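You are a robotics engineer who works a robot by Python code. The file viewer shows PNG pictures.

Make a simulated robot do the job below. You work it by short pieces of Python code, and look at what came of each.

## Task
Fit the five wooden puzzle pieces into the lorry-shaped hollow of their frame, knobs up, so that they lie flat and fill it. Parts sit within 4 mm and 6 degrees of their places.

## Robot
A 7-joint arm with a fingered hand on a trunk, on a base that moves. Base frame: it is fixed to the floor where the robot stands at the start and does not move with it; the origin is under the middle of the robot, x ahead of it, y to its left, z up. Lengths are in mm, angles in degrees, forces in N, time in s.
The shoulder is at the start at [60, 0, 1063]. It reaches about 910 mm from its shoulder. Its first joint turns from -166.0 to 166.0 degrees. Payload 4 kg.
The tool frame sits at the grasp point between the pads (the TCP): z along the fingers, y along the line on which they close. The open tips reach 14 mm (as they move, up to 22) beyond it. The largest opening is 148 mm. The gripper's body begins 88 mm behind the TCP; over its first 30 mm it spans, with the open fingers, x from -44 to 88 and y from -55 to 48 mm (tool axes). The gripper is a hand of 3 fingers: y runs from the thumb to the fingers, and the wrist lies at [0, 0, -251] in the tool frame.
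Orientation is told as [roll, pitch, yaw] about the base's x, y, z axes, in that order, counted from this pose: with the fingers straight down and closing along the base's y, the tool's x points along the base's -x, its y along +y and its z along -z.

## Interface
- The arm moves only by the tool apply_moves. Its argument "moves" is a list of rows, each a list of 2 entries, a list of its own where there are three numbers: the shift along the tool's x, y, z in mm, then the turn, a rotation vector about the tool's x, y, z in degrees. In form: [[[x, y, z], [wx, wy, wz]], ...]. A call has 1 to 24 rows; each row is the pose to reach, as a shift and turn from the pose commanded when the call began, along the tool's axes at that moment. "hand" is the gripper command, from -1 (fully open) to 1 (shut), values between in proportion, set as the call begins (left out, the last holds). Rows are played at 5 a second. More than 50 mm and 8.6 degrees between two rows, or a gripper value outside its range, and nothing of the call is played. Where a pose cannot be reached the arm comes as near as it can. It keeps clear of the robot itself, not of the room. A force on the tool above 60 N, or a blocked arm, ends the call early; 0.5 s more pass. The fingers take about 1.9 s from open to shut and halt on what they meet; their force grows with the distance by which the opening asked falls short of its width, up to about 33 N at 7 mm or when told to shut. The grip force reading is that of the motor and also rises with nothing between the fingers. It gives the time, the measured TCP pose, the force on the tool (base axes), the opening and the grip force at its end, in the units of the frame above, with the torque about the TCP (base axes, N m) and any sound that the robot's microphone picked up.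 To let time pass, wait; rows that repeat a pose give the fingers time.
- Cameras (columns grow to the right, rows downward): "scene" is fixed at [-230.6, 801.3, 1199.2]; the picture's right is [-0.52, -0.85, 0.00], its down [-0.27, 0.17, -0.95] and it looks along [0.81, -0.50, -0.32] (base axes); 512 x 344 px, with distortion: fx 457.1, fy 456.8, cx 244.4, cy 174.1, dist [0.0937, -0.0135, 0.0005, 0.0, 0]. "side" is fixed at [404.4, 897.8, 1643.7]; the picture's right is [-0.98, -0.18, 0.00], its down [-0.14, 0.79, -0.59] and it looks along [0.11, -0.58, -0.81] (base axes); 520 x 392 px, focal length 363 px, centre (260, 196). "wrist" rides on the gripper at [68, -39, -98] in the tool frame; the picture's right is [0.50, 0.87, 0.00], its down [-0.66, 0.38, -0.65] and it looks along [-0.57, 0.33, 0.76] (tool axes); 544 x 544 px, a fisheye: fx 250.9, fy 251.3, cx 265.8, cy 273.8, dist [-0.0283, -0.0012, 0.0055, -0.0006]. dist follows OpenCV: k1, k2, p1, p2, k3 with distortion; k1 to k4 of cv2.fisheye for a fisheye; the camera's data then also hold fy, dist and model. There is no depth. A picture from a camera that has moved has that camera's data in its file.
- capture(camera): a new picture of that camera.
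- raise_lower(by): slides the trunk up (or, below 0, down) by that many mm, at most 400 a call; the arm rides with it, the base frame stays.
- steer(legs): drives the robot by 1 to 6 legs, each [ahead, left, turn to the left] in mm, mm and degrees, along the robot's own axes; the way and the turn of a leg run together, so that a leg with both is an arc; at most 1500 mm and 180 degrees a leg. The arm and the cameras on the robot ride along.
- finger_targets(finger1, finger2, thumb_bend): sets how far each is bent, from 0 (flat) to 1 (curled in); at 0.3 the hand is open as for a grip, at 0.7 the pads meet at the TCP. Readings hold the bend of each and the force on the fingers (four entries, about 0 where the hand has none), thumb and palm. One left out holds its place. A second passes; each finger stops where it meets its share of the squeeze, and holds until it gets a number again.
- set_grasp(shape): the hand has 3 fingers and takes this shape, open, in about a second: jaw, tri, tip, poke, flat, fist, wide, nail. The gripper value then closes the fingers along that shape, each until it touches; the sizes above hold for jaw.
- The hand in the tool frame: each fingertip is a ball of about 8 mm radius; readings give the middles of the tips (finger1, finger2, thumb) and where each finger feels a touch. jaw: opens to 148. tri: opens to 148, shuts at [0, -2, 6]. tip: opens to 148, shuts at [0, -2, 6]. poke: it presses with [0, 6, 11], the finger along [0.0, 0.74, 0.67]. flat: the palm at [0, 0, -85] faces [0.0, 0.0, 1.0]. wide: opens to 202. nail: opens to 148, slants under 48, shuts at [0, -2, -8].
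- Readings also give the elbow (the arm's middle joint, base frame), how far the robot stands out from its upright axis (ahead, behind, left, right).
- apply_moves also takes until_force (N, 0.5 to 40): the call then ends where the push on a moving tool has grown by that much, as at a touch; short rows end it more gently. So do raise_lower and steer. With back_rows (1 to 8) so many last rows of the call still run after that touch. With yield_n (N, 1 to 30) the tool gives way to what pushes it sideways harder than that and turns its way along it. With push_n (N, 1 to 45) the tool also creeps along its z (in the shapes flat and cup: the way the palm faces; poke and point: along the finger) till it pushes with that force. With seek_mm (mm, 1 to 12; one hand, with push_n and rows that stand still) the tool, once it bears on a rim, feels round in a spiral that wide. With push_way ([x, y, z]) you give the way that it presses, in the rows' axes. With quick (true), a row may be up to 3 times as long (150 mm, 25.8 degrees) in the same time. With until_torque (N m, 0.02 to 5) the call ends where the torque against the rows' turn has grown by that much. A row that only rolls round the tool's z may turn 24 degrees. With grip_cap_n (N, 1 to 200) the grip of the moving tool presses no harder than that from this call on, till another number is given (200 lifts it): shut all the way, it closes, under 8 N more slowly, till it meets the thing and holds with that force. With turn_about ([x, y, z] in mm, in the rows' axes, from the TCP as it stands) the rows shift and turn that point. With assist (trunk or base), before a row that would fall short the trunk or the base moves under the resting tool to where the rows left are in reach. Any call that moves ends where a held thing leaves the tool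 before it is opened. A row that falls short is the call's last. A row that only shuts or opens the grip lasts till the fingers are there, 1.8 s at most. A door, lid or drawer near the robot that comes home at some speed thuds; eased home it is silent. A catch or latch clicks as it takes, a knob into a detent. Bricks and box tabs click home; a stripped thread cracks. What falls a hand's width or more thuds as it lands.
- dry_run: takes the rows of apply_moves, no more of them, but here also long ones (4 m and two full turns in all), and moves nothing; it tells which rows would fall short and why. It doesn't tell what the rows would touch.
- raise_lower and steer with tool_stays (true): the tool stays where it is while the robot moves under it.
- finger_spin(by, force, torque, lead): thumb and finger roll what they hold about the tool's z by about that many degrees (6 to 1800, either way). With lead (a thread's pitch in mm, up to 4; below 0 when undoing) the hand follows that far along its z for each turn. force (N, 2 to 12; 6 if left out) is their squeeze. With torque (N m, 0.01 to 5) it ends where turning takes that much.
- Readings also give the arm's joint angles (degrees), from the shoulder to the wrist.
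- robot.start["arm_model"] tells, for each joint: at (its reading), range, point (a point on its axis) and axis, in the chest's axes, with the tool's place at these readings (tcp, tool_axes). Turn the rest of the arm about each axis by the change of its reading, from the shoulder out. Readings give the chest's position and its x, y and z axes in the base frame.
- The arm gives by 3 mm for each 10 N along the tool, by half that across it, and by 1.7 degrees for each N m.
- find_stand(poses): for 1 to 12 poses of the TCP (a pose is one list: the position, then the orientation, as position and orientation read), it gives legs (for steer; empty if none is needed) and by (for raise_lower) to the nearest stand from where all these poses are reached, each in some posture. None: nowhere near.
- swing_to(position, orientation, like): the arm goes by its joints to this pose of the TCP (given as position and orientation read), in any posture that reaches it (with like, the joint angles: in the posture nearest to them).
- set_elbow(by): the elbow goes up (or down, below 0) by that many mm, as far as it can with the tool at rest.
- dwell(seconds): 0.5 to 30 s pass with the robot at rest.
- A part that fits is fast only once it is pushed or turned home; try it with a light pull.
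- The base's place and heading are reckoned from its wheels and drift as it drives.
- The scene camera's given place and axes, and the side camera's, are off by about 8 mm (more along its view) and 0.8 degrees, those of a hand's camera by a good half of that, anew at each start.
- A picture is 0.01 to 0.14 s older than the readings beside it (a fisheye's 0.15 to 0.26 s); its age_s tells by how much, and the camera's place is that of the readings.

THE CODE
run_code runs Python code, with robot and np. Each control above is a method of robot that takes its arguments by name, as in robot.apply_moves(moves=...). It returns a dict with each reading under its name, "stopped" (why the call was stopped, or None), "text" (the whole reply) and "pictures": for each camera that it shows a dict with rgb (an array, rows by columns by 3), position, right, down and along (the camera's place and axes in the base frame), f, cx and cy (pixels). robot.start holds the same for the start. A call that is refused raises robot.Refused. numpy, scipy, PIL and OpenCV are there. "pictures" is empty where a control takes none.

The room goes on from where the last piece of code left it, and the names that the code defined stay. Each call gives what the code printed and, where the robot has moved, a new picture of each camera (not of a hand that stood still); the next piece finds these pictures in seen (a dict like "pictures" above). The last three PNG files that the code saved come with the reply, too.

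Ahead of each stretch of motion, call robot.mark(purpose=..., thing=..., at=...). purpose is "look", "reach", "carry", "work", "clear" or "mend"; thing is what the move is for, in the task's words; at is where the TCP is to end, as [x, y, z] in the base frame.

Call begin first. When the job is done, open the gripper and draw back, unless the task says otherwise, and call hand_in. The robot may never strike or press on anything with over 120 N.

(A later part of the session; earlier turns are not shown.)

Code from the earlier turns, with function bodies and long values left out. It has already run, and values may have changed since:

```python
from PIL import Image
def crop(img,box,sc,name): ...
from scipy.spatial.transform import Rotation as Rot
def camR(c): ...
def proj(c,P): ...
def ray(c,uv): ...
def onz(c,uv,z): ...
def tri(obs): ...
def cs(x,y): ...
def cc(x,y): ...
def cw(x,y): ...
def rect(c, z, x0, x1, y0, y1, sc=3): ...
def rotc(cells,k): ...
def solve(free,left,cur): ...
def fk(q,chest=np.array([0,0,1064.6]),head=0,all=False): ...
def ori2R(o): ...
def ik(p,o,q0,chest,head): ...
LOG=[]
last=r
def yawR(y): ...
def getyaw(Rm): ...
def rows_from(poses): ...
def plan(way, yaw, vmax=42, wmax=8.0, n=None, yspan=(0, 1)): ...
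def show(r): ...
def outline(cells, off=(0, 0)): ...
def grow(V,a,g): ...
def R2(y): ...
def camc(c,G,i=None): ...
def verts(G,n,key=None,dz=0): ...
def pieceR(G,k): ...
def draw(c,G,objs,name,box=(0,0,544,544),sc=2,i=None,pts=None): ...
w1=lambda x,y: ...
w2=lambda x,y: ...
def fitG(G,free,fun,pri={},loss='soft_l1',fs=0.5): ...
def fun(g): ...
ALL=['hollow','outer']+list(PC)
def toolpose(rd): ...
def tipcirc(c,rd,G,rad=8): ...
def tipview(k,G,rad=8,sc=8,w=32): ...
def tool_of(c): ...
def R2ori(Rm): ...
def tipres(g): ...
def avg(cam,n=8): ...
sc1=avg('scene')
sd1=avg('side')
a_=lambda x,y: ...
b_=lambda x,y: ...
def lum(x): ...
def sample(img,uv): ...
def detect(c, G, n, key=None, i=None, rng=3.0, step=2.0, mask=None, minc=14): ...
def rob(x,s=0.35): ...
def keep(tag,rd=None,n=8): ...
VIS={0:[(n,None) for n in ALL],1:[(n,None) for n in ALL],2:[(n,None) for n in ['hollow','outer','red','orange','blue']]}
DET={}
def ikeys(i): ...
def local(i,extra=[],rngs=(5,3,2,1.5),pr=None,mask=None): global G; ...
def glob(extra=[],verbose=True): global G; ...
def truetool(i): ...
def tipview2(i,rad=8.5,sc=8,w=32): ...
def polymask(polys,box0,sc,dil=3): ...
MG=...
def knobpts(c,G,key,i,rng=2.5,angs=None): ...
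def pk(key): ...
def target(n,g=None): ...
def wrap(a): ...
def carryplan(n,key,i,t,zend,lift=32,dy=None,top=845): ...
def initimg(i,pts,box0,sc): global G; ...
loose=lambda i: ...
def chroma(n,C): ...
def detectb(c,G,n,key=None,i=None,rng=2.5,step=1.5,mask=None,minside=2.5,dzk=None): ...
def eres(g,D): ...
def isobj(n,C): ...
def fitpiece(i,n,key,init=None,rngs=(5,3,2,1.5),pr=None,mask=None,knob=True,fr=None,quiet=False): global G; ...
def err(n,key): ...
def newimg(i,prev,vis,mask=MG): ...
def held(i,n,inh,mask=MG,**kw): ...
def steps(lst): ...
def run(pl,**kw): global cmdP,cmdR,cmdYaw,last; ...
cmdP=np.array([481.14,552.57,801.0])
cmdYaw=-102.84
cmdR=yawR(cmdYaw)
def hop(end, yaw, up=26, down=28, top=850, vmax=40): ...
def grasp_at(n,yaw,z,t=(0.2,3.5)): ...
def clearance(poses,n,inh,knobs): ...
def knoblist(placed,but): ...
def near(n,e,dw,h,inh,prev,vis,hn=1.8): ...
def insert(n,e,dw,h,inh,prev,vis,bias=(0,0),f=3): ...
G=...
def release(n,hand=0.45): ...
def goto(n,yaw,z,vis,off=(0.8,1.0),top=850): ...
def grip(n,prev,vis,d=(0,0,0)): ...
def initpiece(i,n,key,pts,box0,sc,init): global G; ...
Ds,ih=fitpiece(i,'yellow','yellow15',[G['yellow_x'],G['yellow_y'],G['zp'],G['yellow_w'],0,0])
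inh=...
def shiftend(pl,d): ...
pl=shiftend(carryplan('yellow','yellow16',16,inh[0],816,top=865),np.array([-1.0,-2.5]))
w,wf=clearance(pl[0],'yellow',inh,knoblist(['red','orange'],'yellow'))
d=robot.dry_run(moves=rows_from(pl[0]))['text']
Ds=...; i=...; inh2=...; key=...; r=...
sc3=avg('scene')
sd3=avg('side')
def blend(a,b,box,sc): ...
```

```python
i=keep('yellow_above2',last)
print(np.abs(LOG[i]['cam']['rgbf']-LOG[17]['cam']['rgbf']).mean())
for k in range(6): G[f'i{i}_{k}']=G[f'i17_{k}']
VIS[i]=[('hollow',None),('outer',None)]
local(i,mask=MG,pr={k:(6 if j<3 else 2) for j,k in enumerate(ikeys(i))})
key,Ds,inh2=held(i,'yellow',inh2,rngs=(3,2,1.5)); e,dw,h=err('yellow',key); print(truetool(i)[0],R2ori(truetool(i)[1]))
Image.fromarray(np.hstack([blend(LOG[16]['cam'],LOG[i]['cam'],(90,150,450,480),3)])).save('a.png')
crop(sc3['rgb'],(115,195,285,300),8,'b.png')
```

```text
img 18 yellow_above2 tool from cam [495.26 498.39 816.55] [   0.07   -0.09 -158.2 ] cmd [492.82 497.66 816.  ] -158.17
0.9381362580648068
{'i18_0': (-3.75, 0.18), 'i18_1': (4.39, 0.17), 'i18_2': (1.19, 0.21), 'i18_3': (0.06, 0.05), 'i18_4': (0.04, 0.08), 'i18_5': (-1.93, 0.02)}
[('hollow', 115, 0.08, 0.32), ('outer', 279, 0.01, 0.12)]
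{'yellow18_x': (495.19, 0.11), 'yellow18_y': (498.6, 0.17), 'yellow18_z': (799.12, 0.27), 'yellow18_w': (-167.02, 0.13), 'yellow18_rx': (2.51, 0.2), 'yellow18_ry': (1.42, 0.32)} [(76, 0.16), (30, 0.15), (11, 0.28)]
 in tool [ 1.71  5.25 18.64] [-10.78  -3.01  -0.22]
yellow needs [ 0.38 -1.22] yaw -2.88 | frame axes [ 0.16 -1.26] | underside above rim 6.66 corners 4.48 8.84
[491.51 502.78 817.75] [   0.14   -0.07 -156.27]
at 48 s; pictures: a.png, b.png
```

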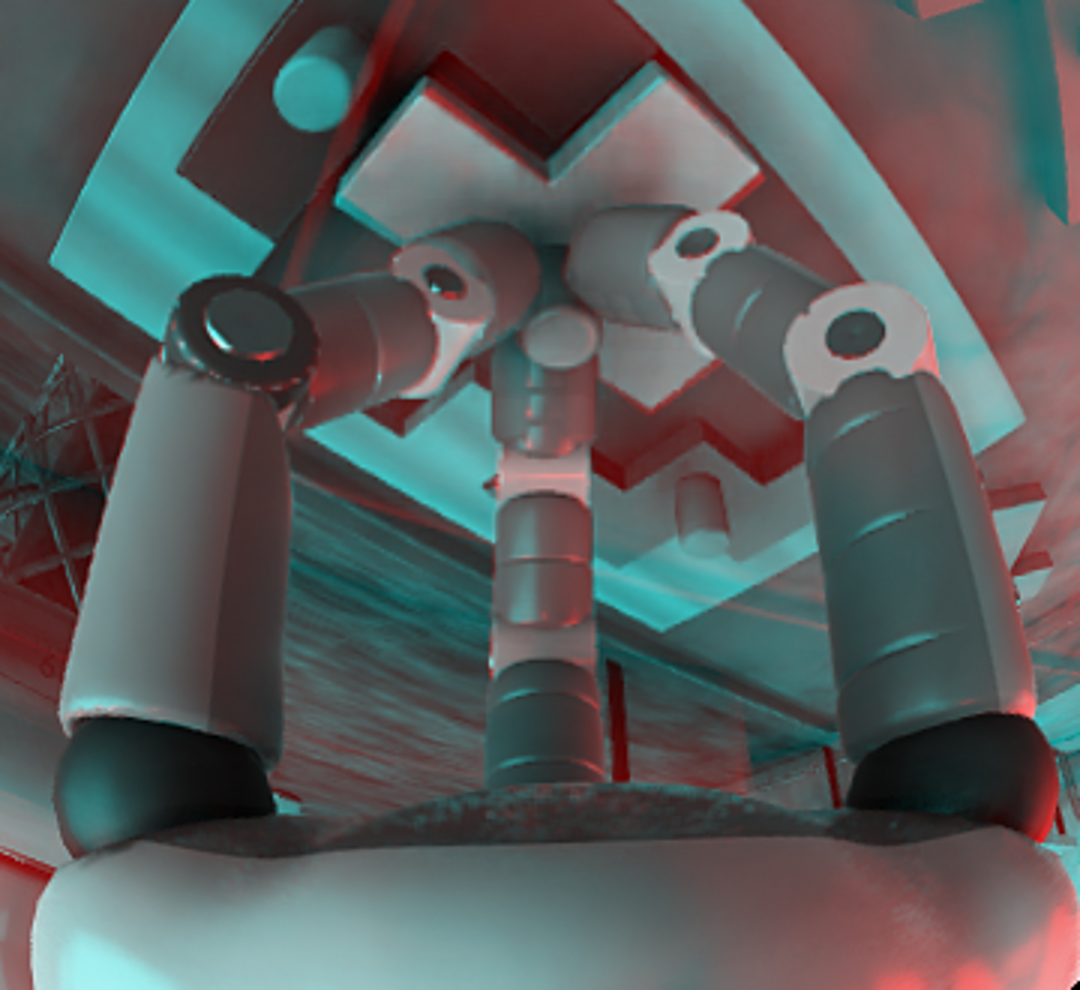

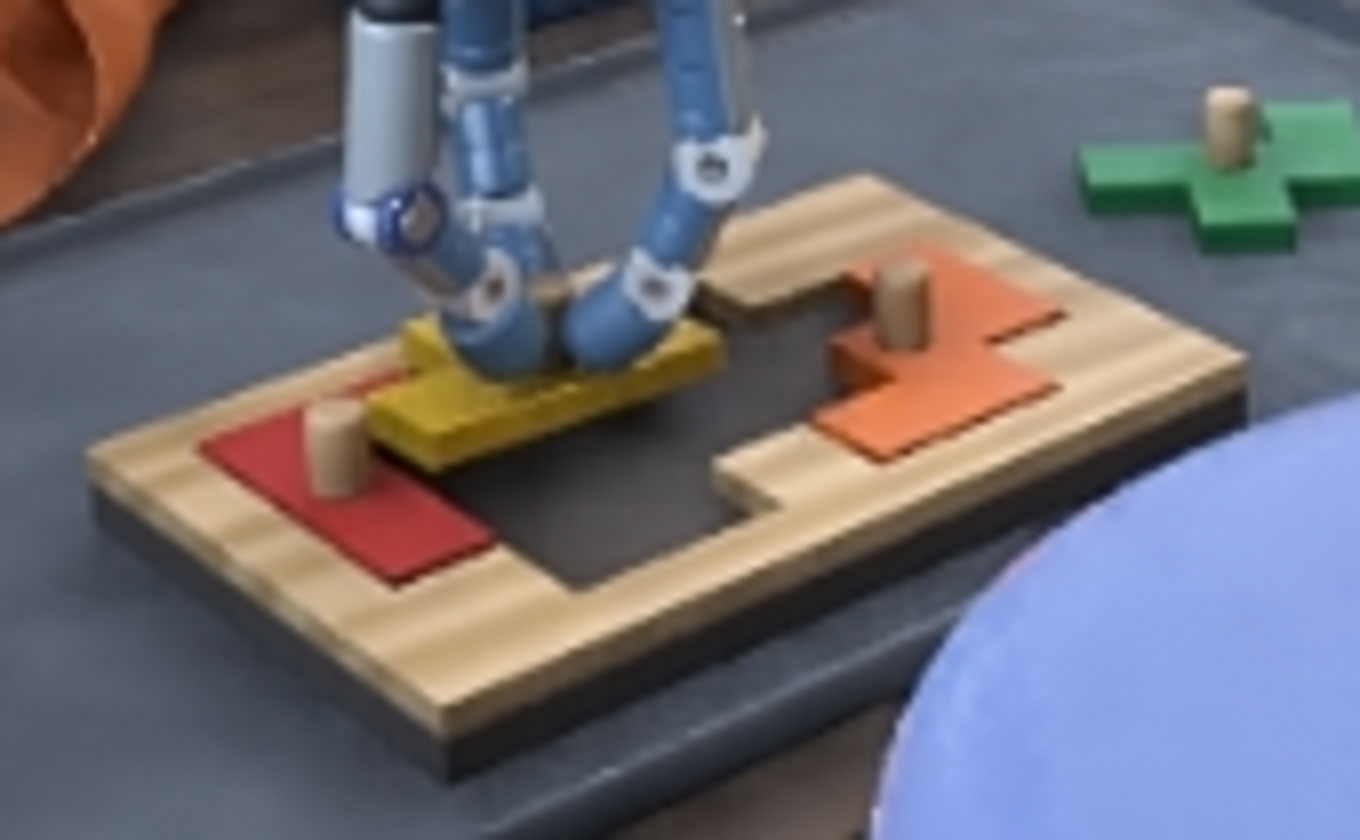

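```python
r=robot.dwell(seconds=0.5); last=r; show(r)
i=keep('yellow_above3',r)
print(np.abs(LOG[i]['cam']['rgbf']-LOG[17]['cam']['rgbf']).mean())
VIS[i]=[('hollow',None),('outer',None)]
local(i,mask=MG,pr={k:(6 if j<3 else 2) for j,k in enumerate(ikeys(i))},rngs=(7,5,3,2,1.5))
key,Ds,inh2=held(i,'yellow',inh2,rngs=(3,2,1.5)); e,dw,h=err('yellow',key); print(truetool(i)[0],R2ori(truetool(i)[1]))
def seated(i,n,mask=MG,knob=True):
    tp,tw=target(n); key=n+'S'
    Ds,_=fitpiece(i,n,key,[*tp,G['zf']+2,tw,0,0],mask=mask,rngs=(3,2,1.5),knob=knob,fr=[key+'_x',key+'_y',key+'_w']); err(n,key); return Ds
D2=seated(i,'red')+seated(i,'orange',knob=False)
draw(LOG[i]['cam'],G,ALL[:2]+[('yellow',key),('red','redS'),('orange','orangeS')],'a.png',(110,80,430,380),5,i=i,pts=np.vstack([D['uv'] for D in Ds+D2]))
```

```text
{'t': 48.5, 'stopped': None, 'position': [494.7, 496.8, 816.4], 'orientation': [0.2, -0.2, -158.0], 'force': [0.8, 0.2, 0.1], 'torque': [-0.01, 0.01, 0.01], 'finger_gap': 8.2, 'grasp_force': 12.0, 'finger forces': [13.1, 13.2, 0.1, 0.1, 8.5, 0.1], 'fingertips': [[11.0, 5.3, 5.9], [-11.1, 6.0, 6.4], [0.4, -10.1, 4.6]], 'joint angles': [-29.3, 36.2, -32.3, 118.3, 33.4, 34.7, 52.0], 'chest position': [43.4, 398.7, 1063.0]}
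  > mean force: [-0.22, -0.04, -0.4]
  > touch: [[7.4, 3.8, 6.6], [-6.0, 4.9, 6.0], [0.0, -5.3, 5.6]]
img 19 yellow_above3 tool from cam [495.36 498.01 817.68] [   0.23   -0.02 -158.12] cmd [492.82 497.66 816.  ] -158.17
5.459592614619377
{'i19_0': (-1.03, 0.16), 'i19_1': (3.19, 0.16), 'i19_2': (-2.14, 0.19), 'i19_3': (-0.04, 0.05), 'i19_4': (-0.07, 0.07), 'i19_5': (-0.1, 0.02)}
[('hollow', 121, 0.05, 0.33), ('outer', 285, 0.0, 0.12)]
{'yellow19_x': (495.81, 0.12), 'yellow19_y': (498.71, 0.16), 'yellow19_z': (797.02, 0.27), 'yellow19_w': (-168.77, 0.13), 'yellow19_rx': (2.59, 0.21), 'yellow19_ry': (1.27, 0.33)} [(76, 0.17), (30, 0.13), (11, 0.26)]
 in tool [ 0.46  2.81 18.53] [-10.77  -3.04  -0.14]
yellow needs [-0.27 -1.34] yaw -1.14 | frame axes [-0.5  -1.27] | underside above rim 4.55 corners 2.38 6.73
[494.33 501.2  815.54] [   0.16   -0.07 -158.02]
{'redS_x': (486.09, 0.06), 'redS_y': (553.79, 0.04), 'redS_z': (785.47, 0.0), 'redS_w': (-79.87, 0.09), 'redS_rx': (0.0, 0.0), 'redS_ry': (0.0, 0.0)} [(156, 0.31), (11, 0.41)]
 in tool [ 12.07 -51.94  29.91] [78.15 -0.16  0.07]
red needs [-0.53 -1.08] yaw -0.03 | frame axes [-0.71 -0.98] | underside above rim -7.0 corners -7.0 -7.0
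{'orangeS_x': (482.12, 0.1), 'orangeS_y': (410.91, 0.1), 'orangeS_z': (785.47, 0.0), 'orangeS_w': (-259.38, 0.3), 'orangeS_rx': (0.0, 0.0), 'orangeS_ry': (0.0, 0.0)} [(56, 0.23), (40, 0.12)]
 in tool [-45.08  79.08  30.34] [-101.36   -0.16    0.07]
orange needs [ 0.43 -0.41] yaw -0.52 | frame axes [ 0.35 -0.48] | underside above rim -7.0 corners -7.0 -7.0
at 48 s; pictures: scene, wrist, side, a.png
```

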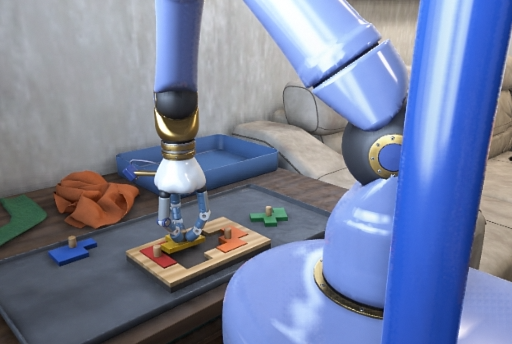

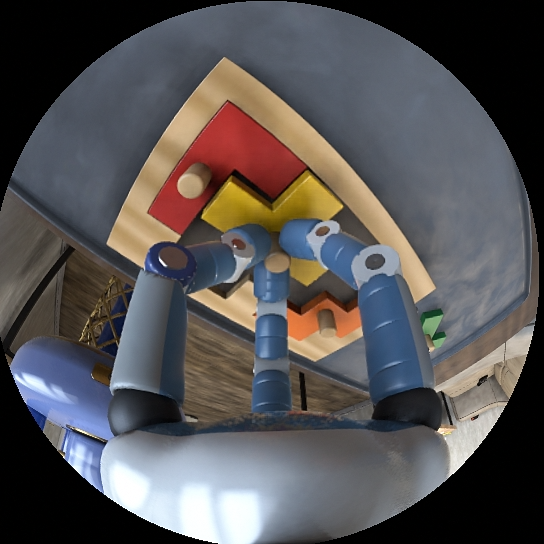

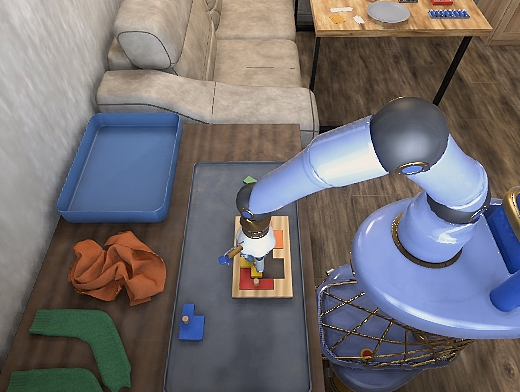

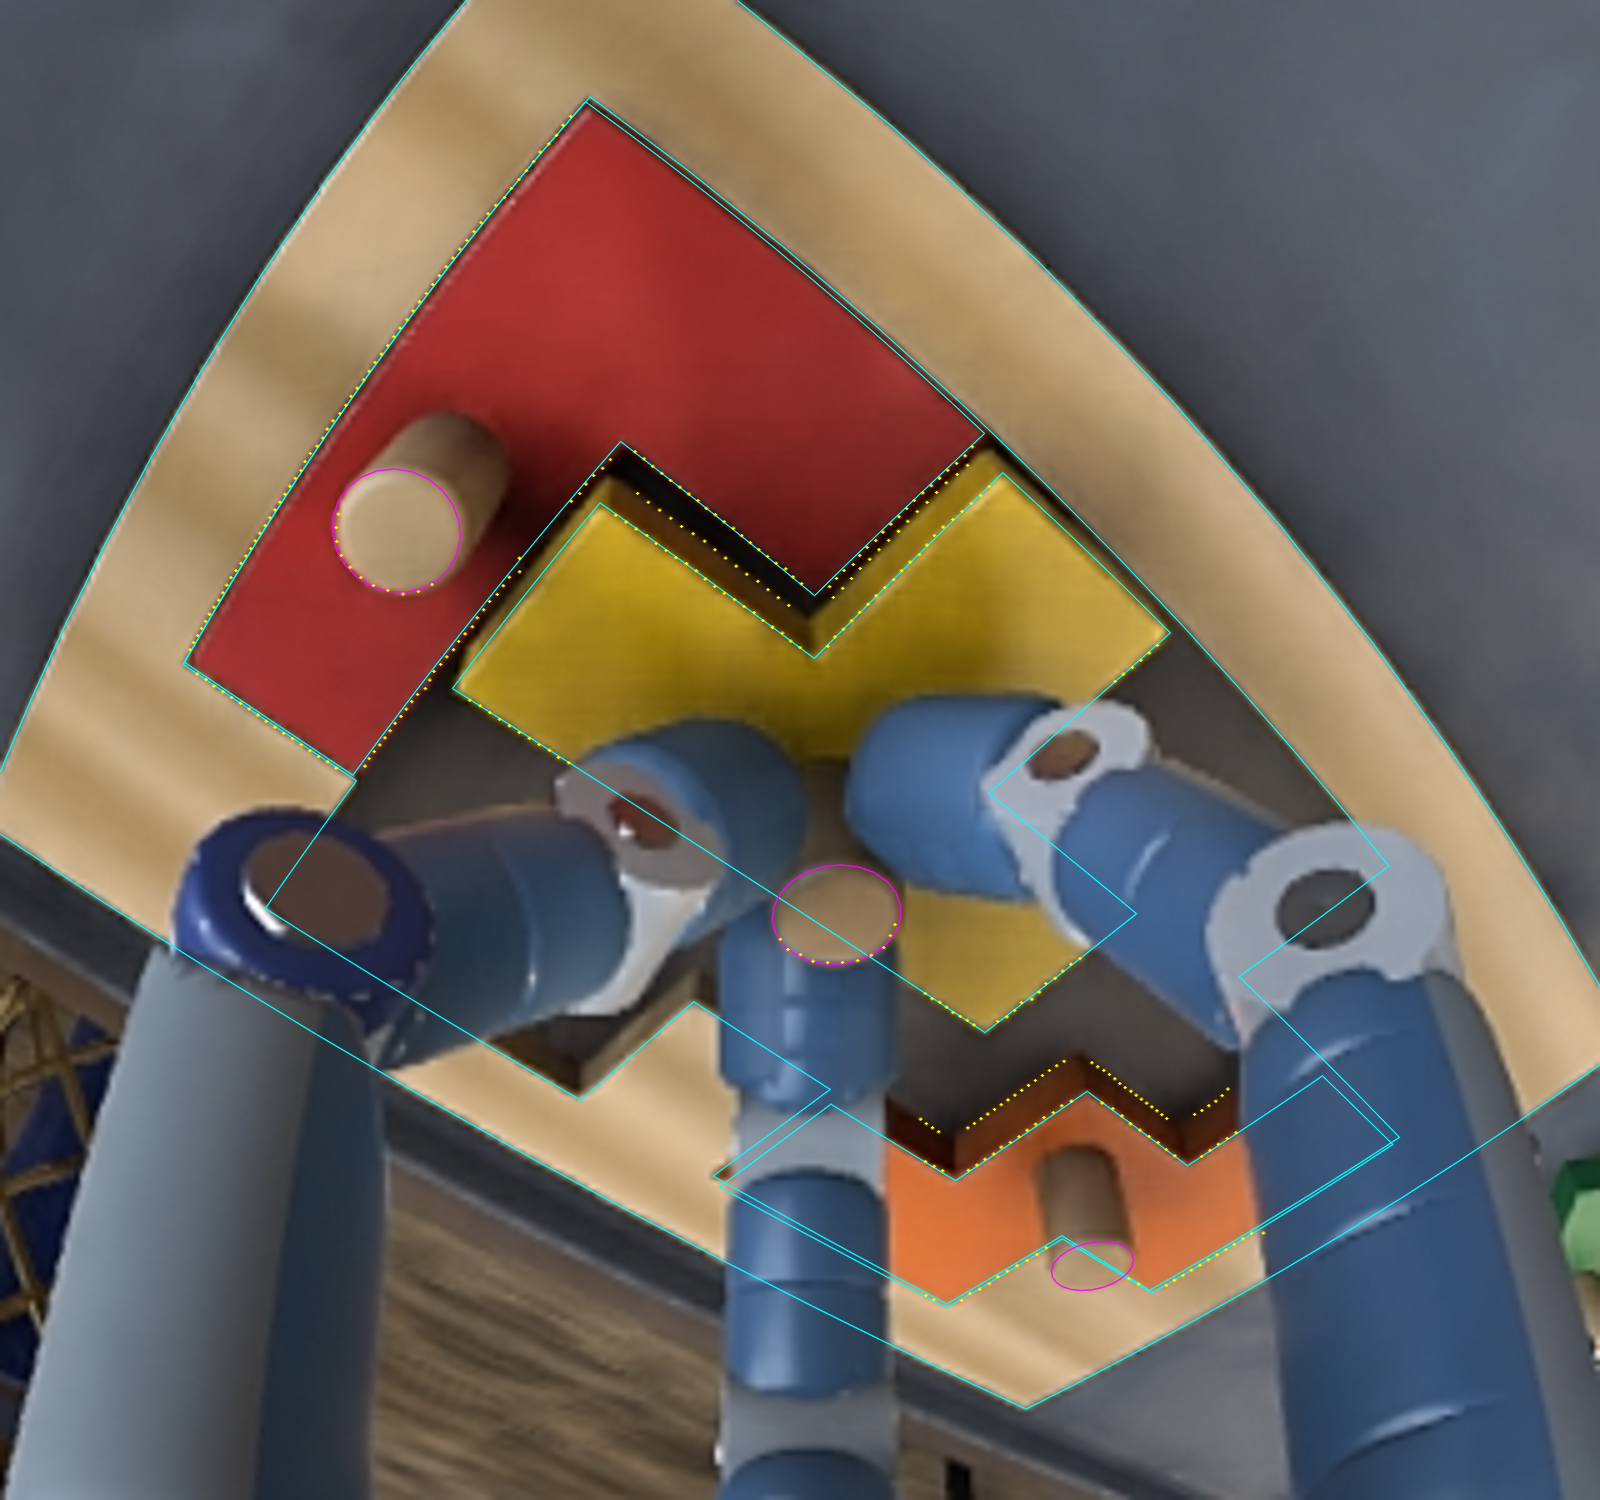

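```python
def settle():
    global last
    last=robot.dwell(seconds=0.5); return last
def fitrows(n,key,i,lst):
    # lst rows: (fraction of the correction, extra x, extra y in frame axes, underside height over the rim)
    tp,tw=target(n); Rp=pieceR(G,key); o=np.array([G[k] for k in pk(key)[:3]])+Rp@np.array([0,0,-G['th']])
    rv=Rot.from_matrix(Rot.from_euler('z',tw,degrees=True).as_matrix()@Rp.T).as_rotvec(); p,_=truetool(i); out=[]
    for f,ex,ey,hh in lst:
        Rc=Rot.from_rotvec(rv*f).as_matrix(); o2=np.r_[o[:2]+f*(tp-o[:2])+R2(G['fw'])@np.array([ex,ey]),G['zf']+hh]
        out.append((cmdP+(o2+Rc@(p-o)-p),Rc@cmdR))
    y=getyaw(out[-1][1]); return out,y+360*np.round((cmdYaw-y)/360)
pl=fitrows('yellow',key,i,[(.6,-.3,-.3,4.3),(1,-.5,-.5,3.4),(1,-.5,-.5,2),(1,-.5,-.5,.3),(1,-.5,-.5,-1.5),(1,-.2,-.1,-3.3),(1,.1,.3,-5),(1,.2,.6,-6.3),(1,.2,.6,-7.3),(1,.2,.6,-8.3),(1,.2,.6,-9.3),(1,.2,.6,-10.3)])
r=run(pl,until_force=3)
prev=i; i=keep('yellow_in',r); newimg(i,prev,['hollow','outer'])
key,Ds,inh3=held(i,'yellow',inh2,rngs=(3,2,1.5)); e,dw,h=err('yellow',key); print(truetool(i)[0],R2ori(truetool(i)[1]))
draw(LOG[i]['cam'],G,ALL[:2]+[('yellow',key)],'a.png',(130,90,410,350),5,i=i)
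crop(avg('scene')['rgb'],(115,195,285,300),8,'b.png')
```

```text
{'t': 51.4, 'stopped': "stopped in row 12: the force on the tool changed by as much as was asked; the commanded pose now lies on the row's line, as far along as the tool got", 'position': [492.3, 498.9, 805.1], 'orientation': [2.8, 0.0, -158.9], 'force': [0.4, -0.1, 0.5], 'torque': [-0.03, -0.02, 0.01], 'finger_gap': 8.9, 'grasp_force': 12.0, 'finger forces': [14.0, 14.1, 0.0, 0.1, 7.0, 0.0], 'fingertips': [[11.0, 5.3, 5.9], [-11.1, 6.0, 6.4], [-0.5, -9.8, 4.5]], 'joint angles': [-31.7, 37.9, -32.9, 119.1, 33.2, 31.7, 54.8], 'chest position': [43.4, 398.6, 1063.0]}
  > touch: [[7.3, 4.4, 5.8], [-6.6, 5.2, 6.1], [0.3, -4.0, 5.0]]
  > stopped in row 12: the force on the tool changed by as much as was asked; the commanded pose now lies on the row's line, as far along as the tool got
img 20 yellow_in tool from cam [494.57 498.41 804.15] [   2.86    0.02 -158.73] cmd [492.1  498.22 803.99] -159.27
{'i20_0': (-2.06, 0.12), 'i20_1': (3.75, 0.13), 'i20_2': (-0.12, 0.16), 'i20_3': (-0.07, 0.04), 'i20_4': (0.06, 0.06), 'i20_5': (0.04, 0.02)}
[('hollow', 118, 0.07, 0.39), ('outer', 285, 0.0, 0.11)]
{'yellow20_x': (494.21, 0.21), 'yellow20_y': (498.0, 0.37), 'yellow20_z': (784.89, 0.48), 'yellow20_w': (-169.76, 0.16), 'yellow20_rx': (-0.08, 0.23), 'yellow20_ry': (-0.25, 0.37)} [(74, 0.14), (11, 0.65)]
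 in tool [ 0.05  3.56 19.34] [-10.98  -2.65   0.11]
yellow needs [ 1.09 -0.21] yaw -0.15 | frame axes [ 1.04 -0.4 ] | underside above rim -7.58 corners -7.72 -7.39
[492.51 502.17 804.03] [   2.81    0.1  -158.78]
at 51 s; pictures: scene, wrist, side, a.png, b.png
```

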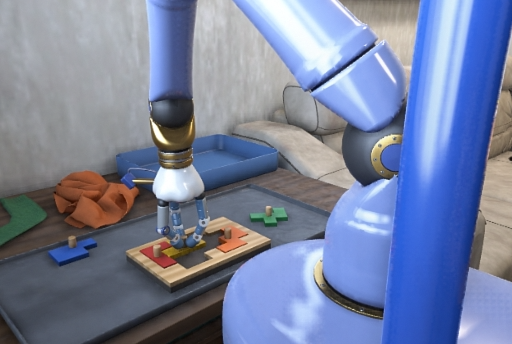

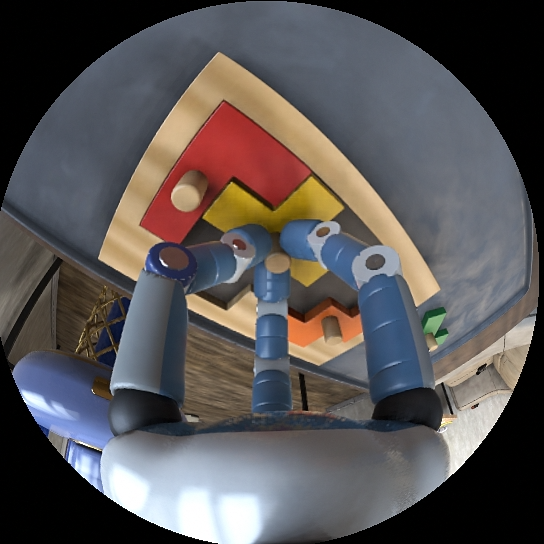

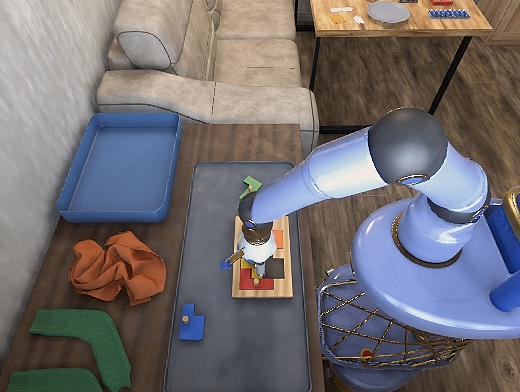

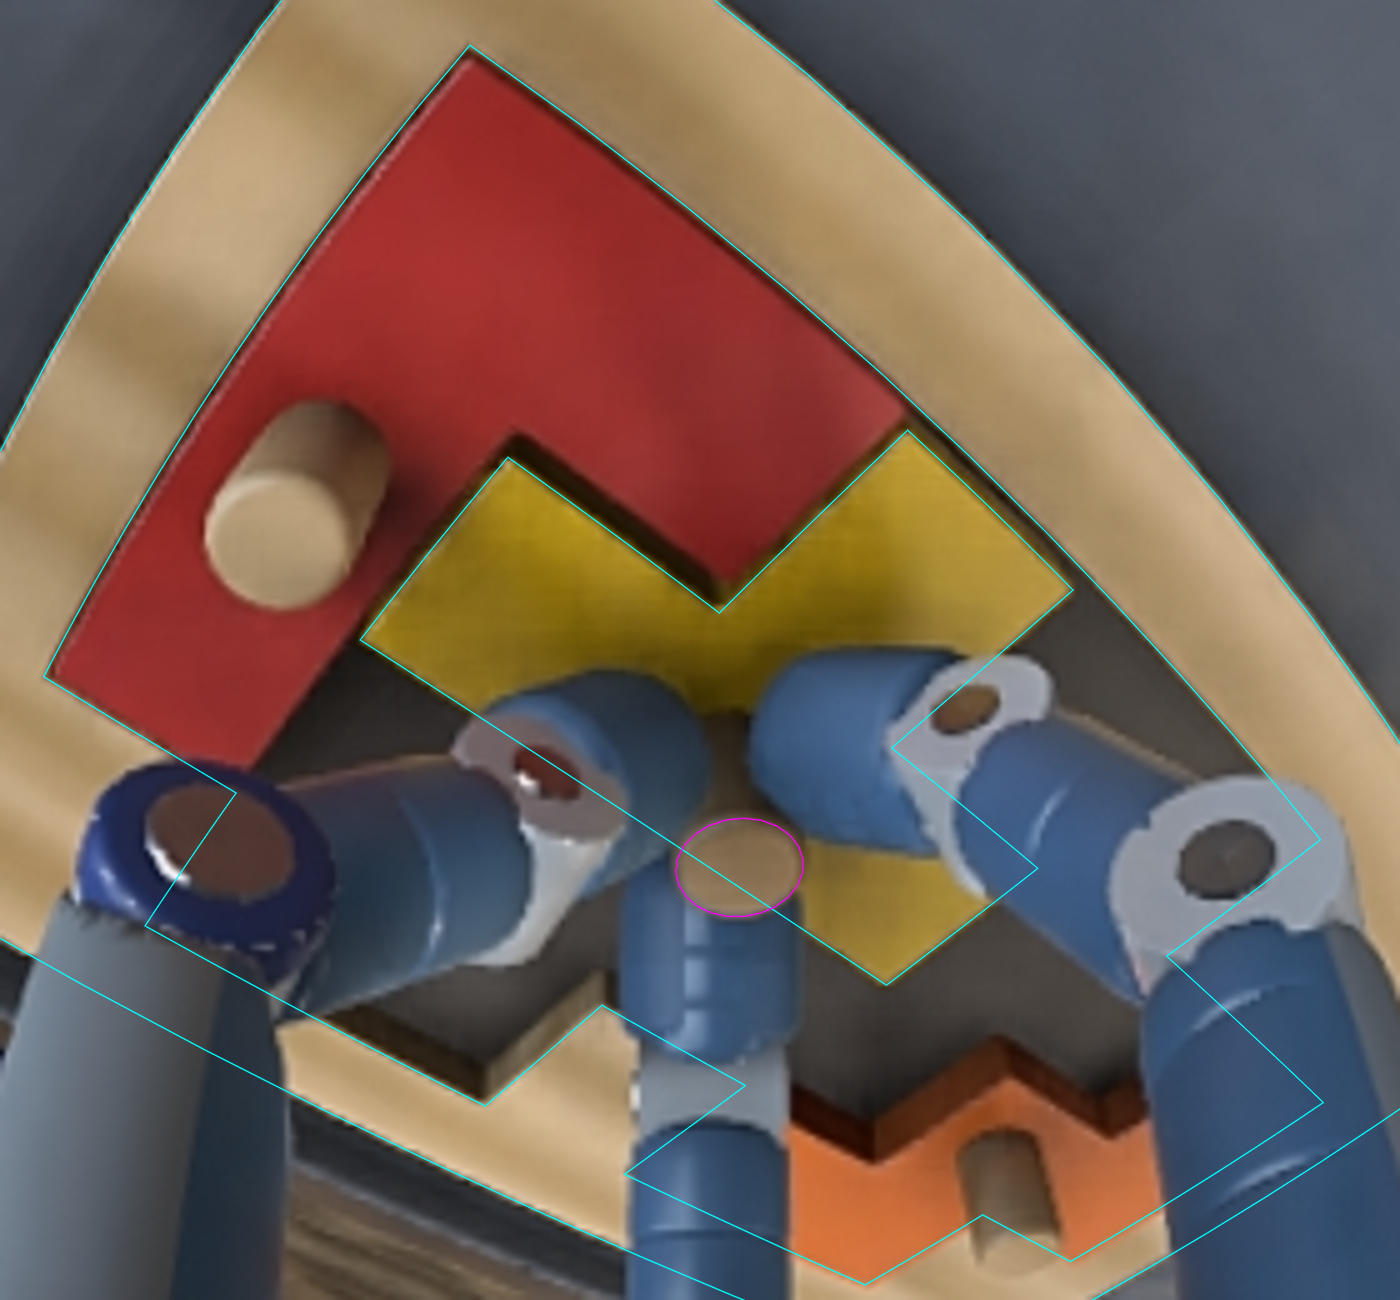

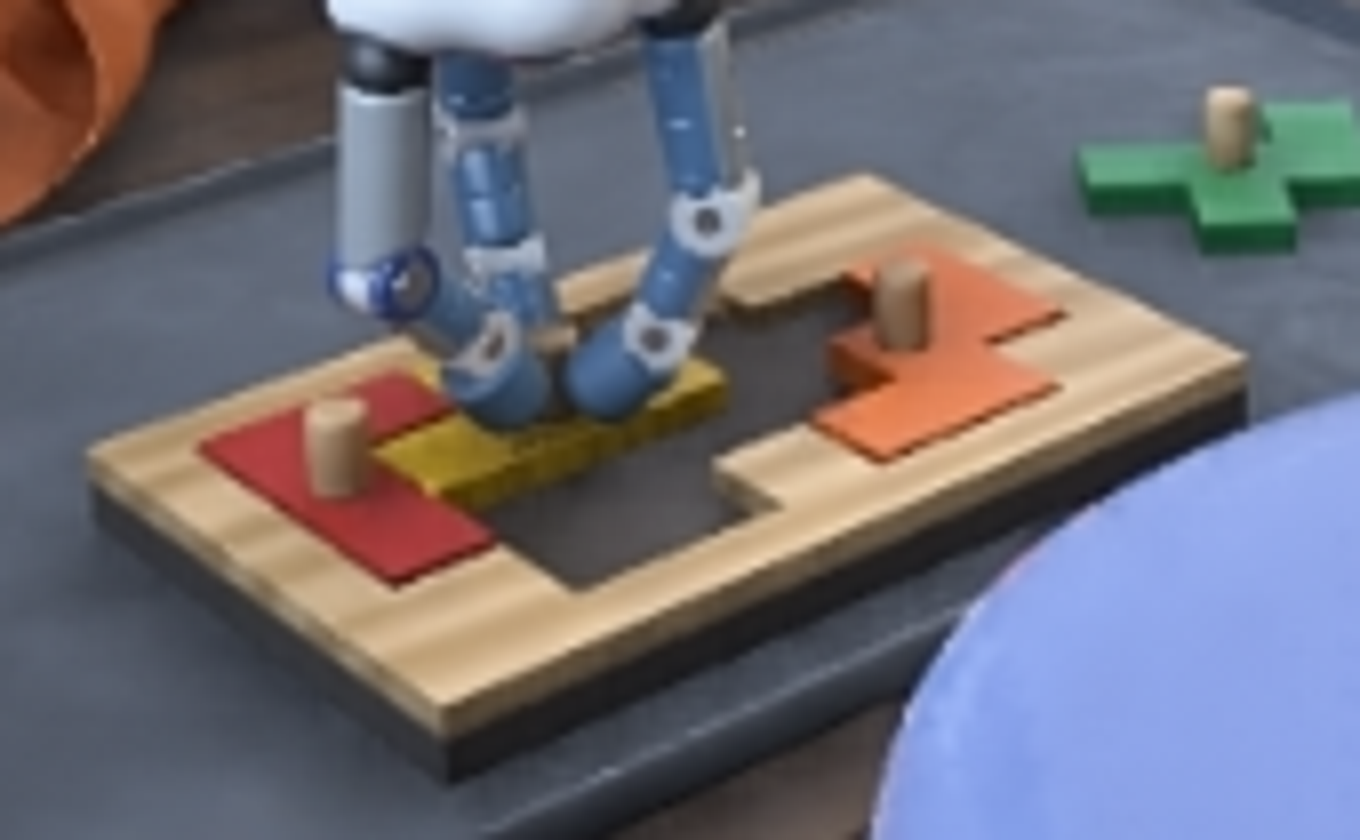

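```python
seated(i,'yellow')
def nudge(dx,dy,dz=0.):
    d=np.r_[R2(G['fw'])@np.array([dx,dy]),dz]
    return run(([(cmdP+d*f,cmdR.copy()) for f in(.5,1)],cmdYaw))
r=nudge(1.3,0.4,0.1); r=settle(); show(r)
prev=i; i=keep('yellow_in2',r); newimg(i,prev,['hollow','outer'])
Ds=seated(i,'yellow'); seated(i,'red')
draw(LOG[i]['cam'],G,ALL[:2]+[('yellow','yellowS')],'a.png',(130,90,410,350),5,i=i)
```

```text
{'yellowS_x': (494.47, 0.08), 'yellowS_y': (498.39, 0.08), 'yellowS_z': (785.47, 0.0), 'yellowS_w': (-169.84, 0.12), 'yellowS_rx': (0.0, 0.0), 'yellowS_ry': (0.0, 0.0)} [(75, 0.17), (11, 0.39)]
 in tool [ 0.43  3.31 18.74] [-11.06  -2.81  -0.1 ]
yellow needs [ 0.87 -0.61] yaw -0.06 | frame axes [ 0.75 -0.75] | underside above rim -7.0 corners -7.0 -7.0
{'t': 51.9, 'stopped': None, 'position': [493.5, 498.8, 805.2], 'orientation': [2.8, -0.1, -158.9], 'force': [0.3, 0.3, 1.1], 'torque': [0.01, -0.02, -0.02], 'finger_gap': 9.0, 'grasp_force': 12.4, 'finger forces': [13.4, 14.1, 0.1, 0.1, 7.1, 0.1], 'fingertips': [[11.0, 5.3, 5.9], [-11.1, 6.0, 6.4], [-0.5, -9.8, 4.5]], 'joint angles': [-31.7, 38.1, -32.9, 118.8, 33.2, 31.9, 54.9], 'chest position': [43.4, 398.7, 1063.0]}
  > touch: [[5.8, 5.3, 5.8], [-6.8, 5.0, 5.2], [-0.1, -5.1, 5.5]]
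{'t': 52.4, 'stopped': None, 'position': [493.5, 498.8, 805.2], 'orientation': [2.8, 0.0, -158.9], 'force': [0.3, 0.6, -0.1], 'torque': [0.0, 0.04, 0.01], 'finger_gap': 9.0, 'grasp_force': 11.6, 'finger forces': [13.4, 14.1, 0.0, 0.0, 6.9, 0.1], 'fingertips': [[11.0, 5.3, 5.9], [-11.1, 6.0, 6.4], [-0.5, -9.8, 4.5]], 'joint angles': [-31.7, 38.1, -32.9, 118.8, 33.2, 31.9, 54.9], 'chest position': [43.4, 398.7, 1063.0]}
  > mean force: [-0.17, -0.36, 1.18]
  > touch: [[6.2, 4.7, 5.8], [-6.1, 5.0, 5.9], [-0.6, -5.0, 4.9]]
img 21 yellow_in2 tool from cam [496.7  500.41 804.45] [   2.81    0.07 -158.85] cmd [493.31 498.84 804.09] -159.27
{'i21_0': (-2.84, 0.12), 'i21_1': (2.22, 0.13), 'i21_2': (-0.62, 0.17), 'i21_3': (0.0, 0.04), 'i21_4': (0.01, 0.06), 'i21_5': (-0.05, 0.02)}
[('hollow', 115, 0.08, 0.41), ('outer', 283, 0.0, 0.11)]
{'yellowS_x': (495.61, 0.08), 'yellowS_y': (498.95, 0.08), 'yellowS_z': (785.47, 0.0), 'yellowS_w': (-170.61, 0.12), 'yellowS_rx': (0.0, 0.0), 'yellowS_ry': (0.0, 0.0)} [(75, 0.17), (11, 0.42)]
 in tool [ 0.28  3.15 18.53] [-11.8   -2.82  -0.08]
yellow needs [-0.27 -1.17] yaw 0.71 | frame axes [-0.47 -1.1 ] | underside above rim -7.0 corners -7.0 -7.0
{'redS_x': (486.35, 0.06), 'redS_y': (553.77, 0.04), 'redS_z': (785.47, 0.0), 'redS_w': (-80.29, 0.09), 'redS_rx': (0.0, 0.0), 'redS_ry': (0.0, 0.0)} [(137, 0.57), (11, 0.37)]
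 in tool [ 11.47 -51.24  15.87] [78.51 -2.82 -0.08]
red needs [-0.8  -1.06] yaw 0.39 | frame axes [-0.97 -0.91] | underside above rim -7.0 corners -7.0 -7.0
at 52 s; pictures: scene, wrist, side, a.png
```

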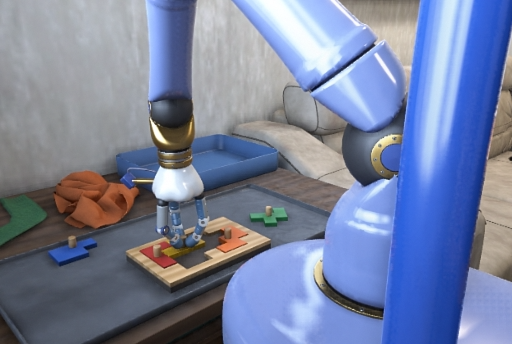

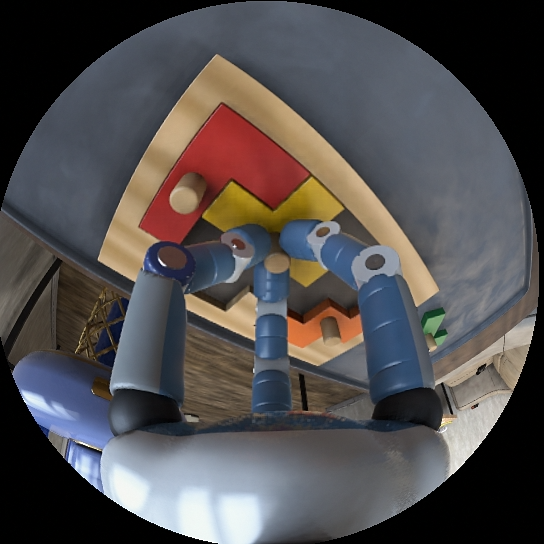

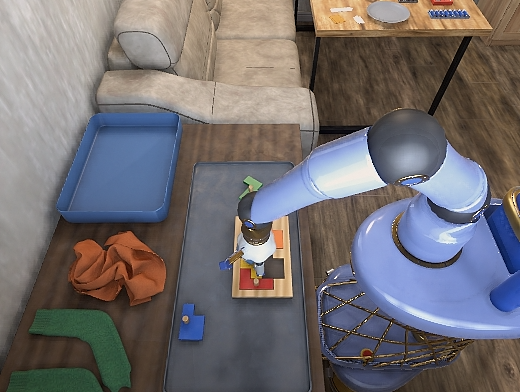

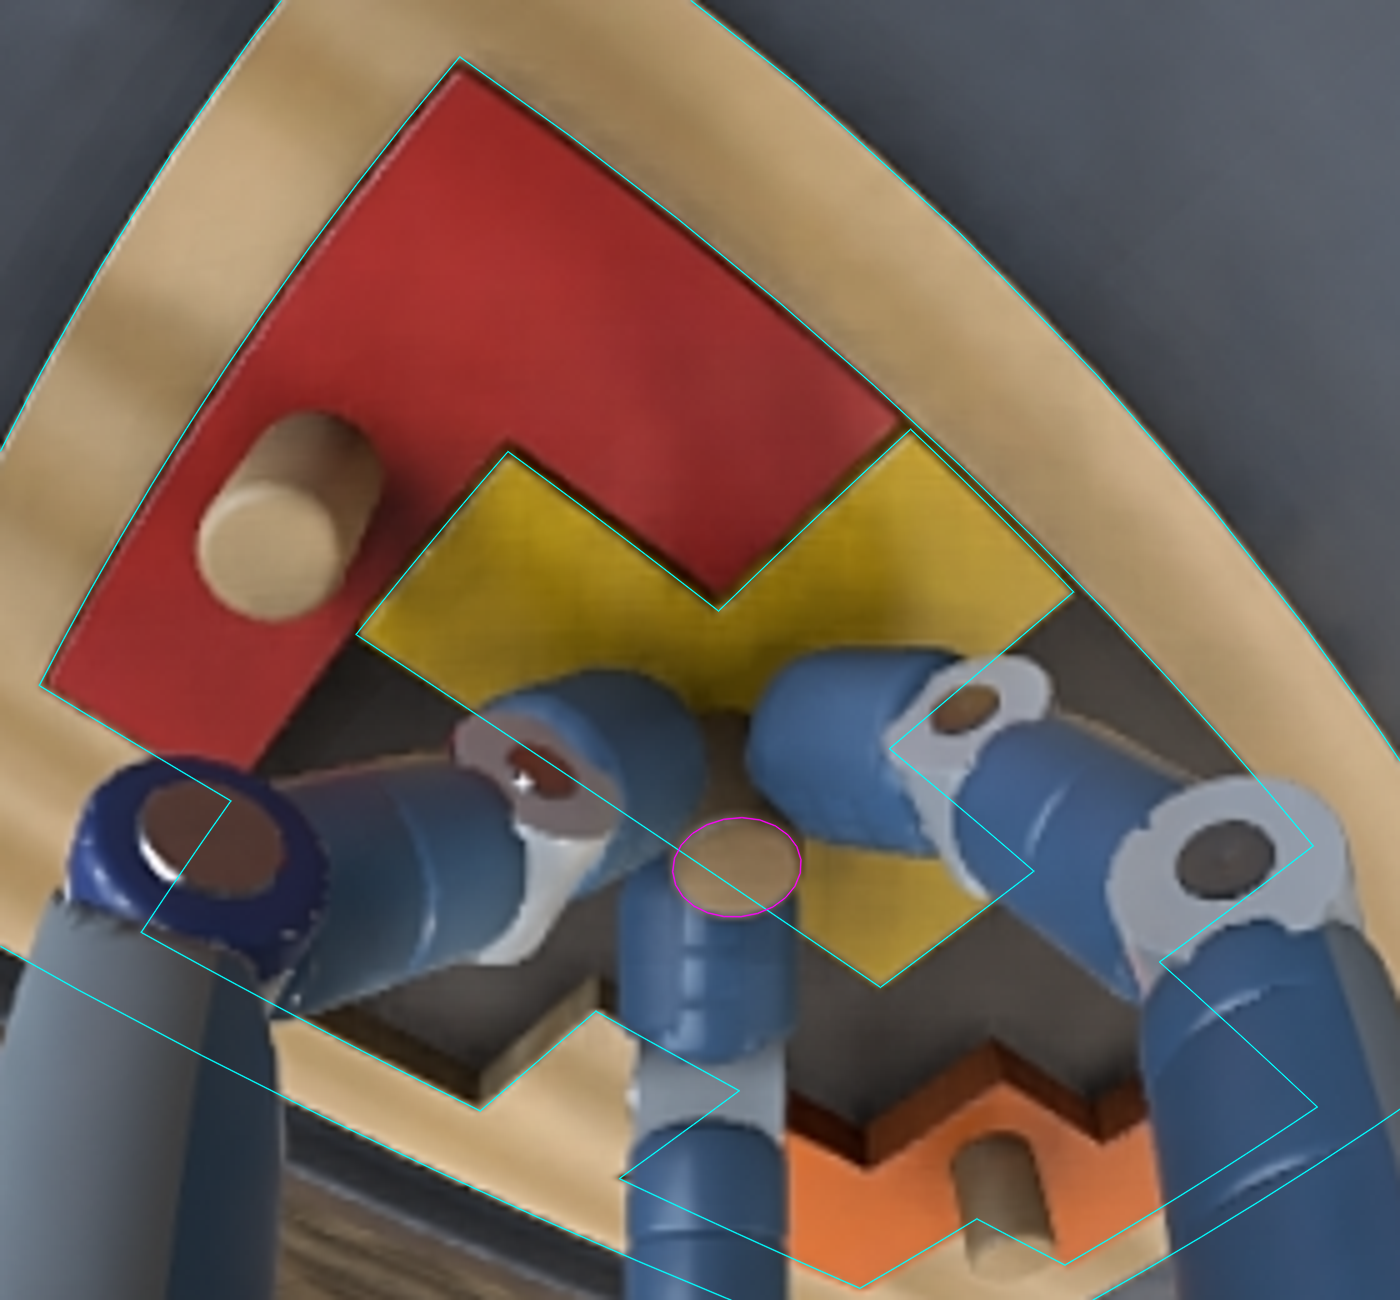

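```python
def goto(n,yaw,z,vis,off=(0.8,1.0),top=850):
    end=grasp_at(n,yaw,z,t=(0.4,3.5))-np.r_[off,0]; pl=hop(end,yaw,top=top); pl[0].append(pl[0][-1])
    d=robot.dry_run(moves=rows_from(pl[0]))['text']; print(len(pl[0]),end,d)
    assert d.startswith('every row')
    robot.mark(purpose='reach',thing=n+' puzzle piece',at=list(map(float,end)))
    r=run(pl); i=keep(n+'_open',r); newimg(i,None,vis,mask=None)
    p,Rm=truetool(i); print(p,'knob in tool',Rm.T@(np.array([G[n+'_x'],G[n+'_y'],G['zp']])-p)); return i
release('yellow')
i=goto('green',-110,790.5,['hollow','outer','green'],off=(0.7,2.0))
Ds,ih=fitpiece(i,'green',f'green{i}',[G['green_x'],G['green_y'],G['zp'],G['green_w'],0,0])
draw(LOG[i]['cam'],G,ALL[:2]+[('green',f'green{i}')],'a.png',(100,30,460,330),4,i=i)
```

```text
{'t': 54.0, 'stopped': None, 'position': [495.0, 499.5, 803.8], 'orientation': [2.8, 0.0, -158.9], 'force': [-0.2, 0.2, 0.0], 'torque': [0.03, 0.0, -0.01], 'finger_gap': 41.0, 'grasp_force': 0.1, 'finger forces': [0.0, 0.1, 0.0, 0.1, 0.4, 0.0], 'fingertips': [[23.4, 13.3, 6.3], [-24.8, 14.3, 6.0], [-0.4, -28.0, 6.1]], 'joint angles': [-31.6, 38.2, -32.8, 118.7, 33.3, 31.8, 54.8], 'chest position': [43.4, 398.7, 1063.0]}
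  > mean force: [-0.27, -0.24, 0.51]
  > touch: [-, -, [-1.7, -30.2, 15.3]]
16 [551.04 261.98 790.5 ] every row is in reach
fingertips at the last pose, as now bent (base frame): [[573.0, 280.0, 785.0], [557.0, 234.0, 785.0], [526.0, 272.0, 785.0]]
{'t': 57.3, 'stopped': None, 'position': [552.6, 262.2, 790.5], 'orientation': [0.0, 0.1, -109.9], 'force': [-0.3, 1.1, 0.1], 'torque': [-0.01, 0.01, 0.01], 'finger_gap': 41.5, 'grasp_force': 0.1, 'finger forces': [0.0, 0.0, 0.0, 0.0, 0.2, 0.0], 'fingertips': [[23.4, 13.3, 6.3], [-24.8, 14.3, 6.0], [0.0, -29.2, 6.2]], 'joint angles': [13.7, 44.8, -19.4, 101.6, 22.5, 37.6, -15.7], 'chest position': [43.5, 398.6, 1063.0]}
img 22 green_open tool from cam [553.42 264.3  790.37] [  -0.04    0.09 -109.89] cmd [551.04 261.98 790.5 ] -110
{'i22_0': (-3.61, 0.31), 'i22_1': (2.07, 0.25), 'i22_2': (-0.02, 0.15), 'i22_3': (0.14, 0.1), 'i22_4': (0.02, 0.13), 'i22_5': (-0.0, 0.07)}
[('hollow', 15, -0.1, 0.18), ('outer', 6, 0.03, 0.07), ('green', 78, 0.3, 0.31)]
[549.81 266.37 790.35] knob in tool [-1.18  6.12 18.62]
{'green22_x': (555.23, 0.06), 'green22_y': (262.79, 0.11), 'green22_z': (771.25, 0.18), 'green22_w': (-26.94, 0.09), 'green22_rx': (0.02, 0.16), 'green22_ry': (-0.06, 0.22)} [(115, 0.34), (66, 0.11), (11, 0.11)]
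 in tool [-1.51  6.3  19.11] [82.94  0.02  0.08]
at 57 s; pictures: scene, wrist, side, a.png
```

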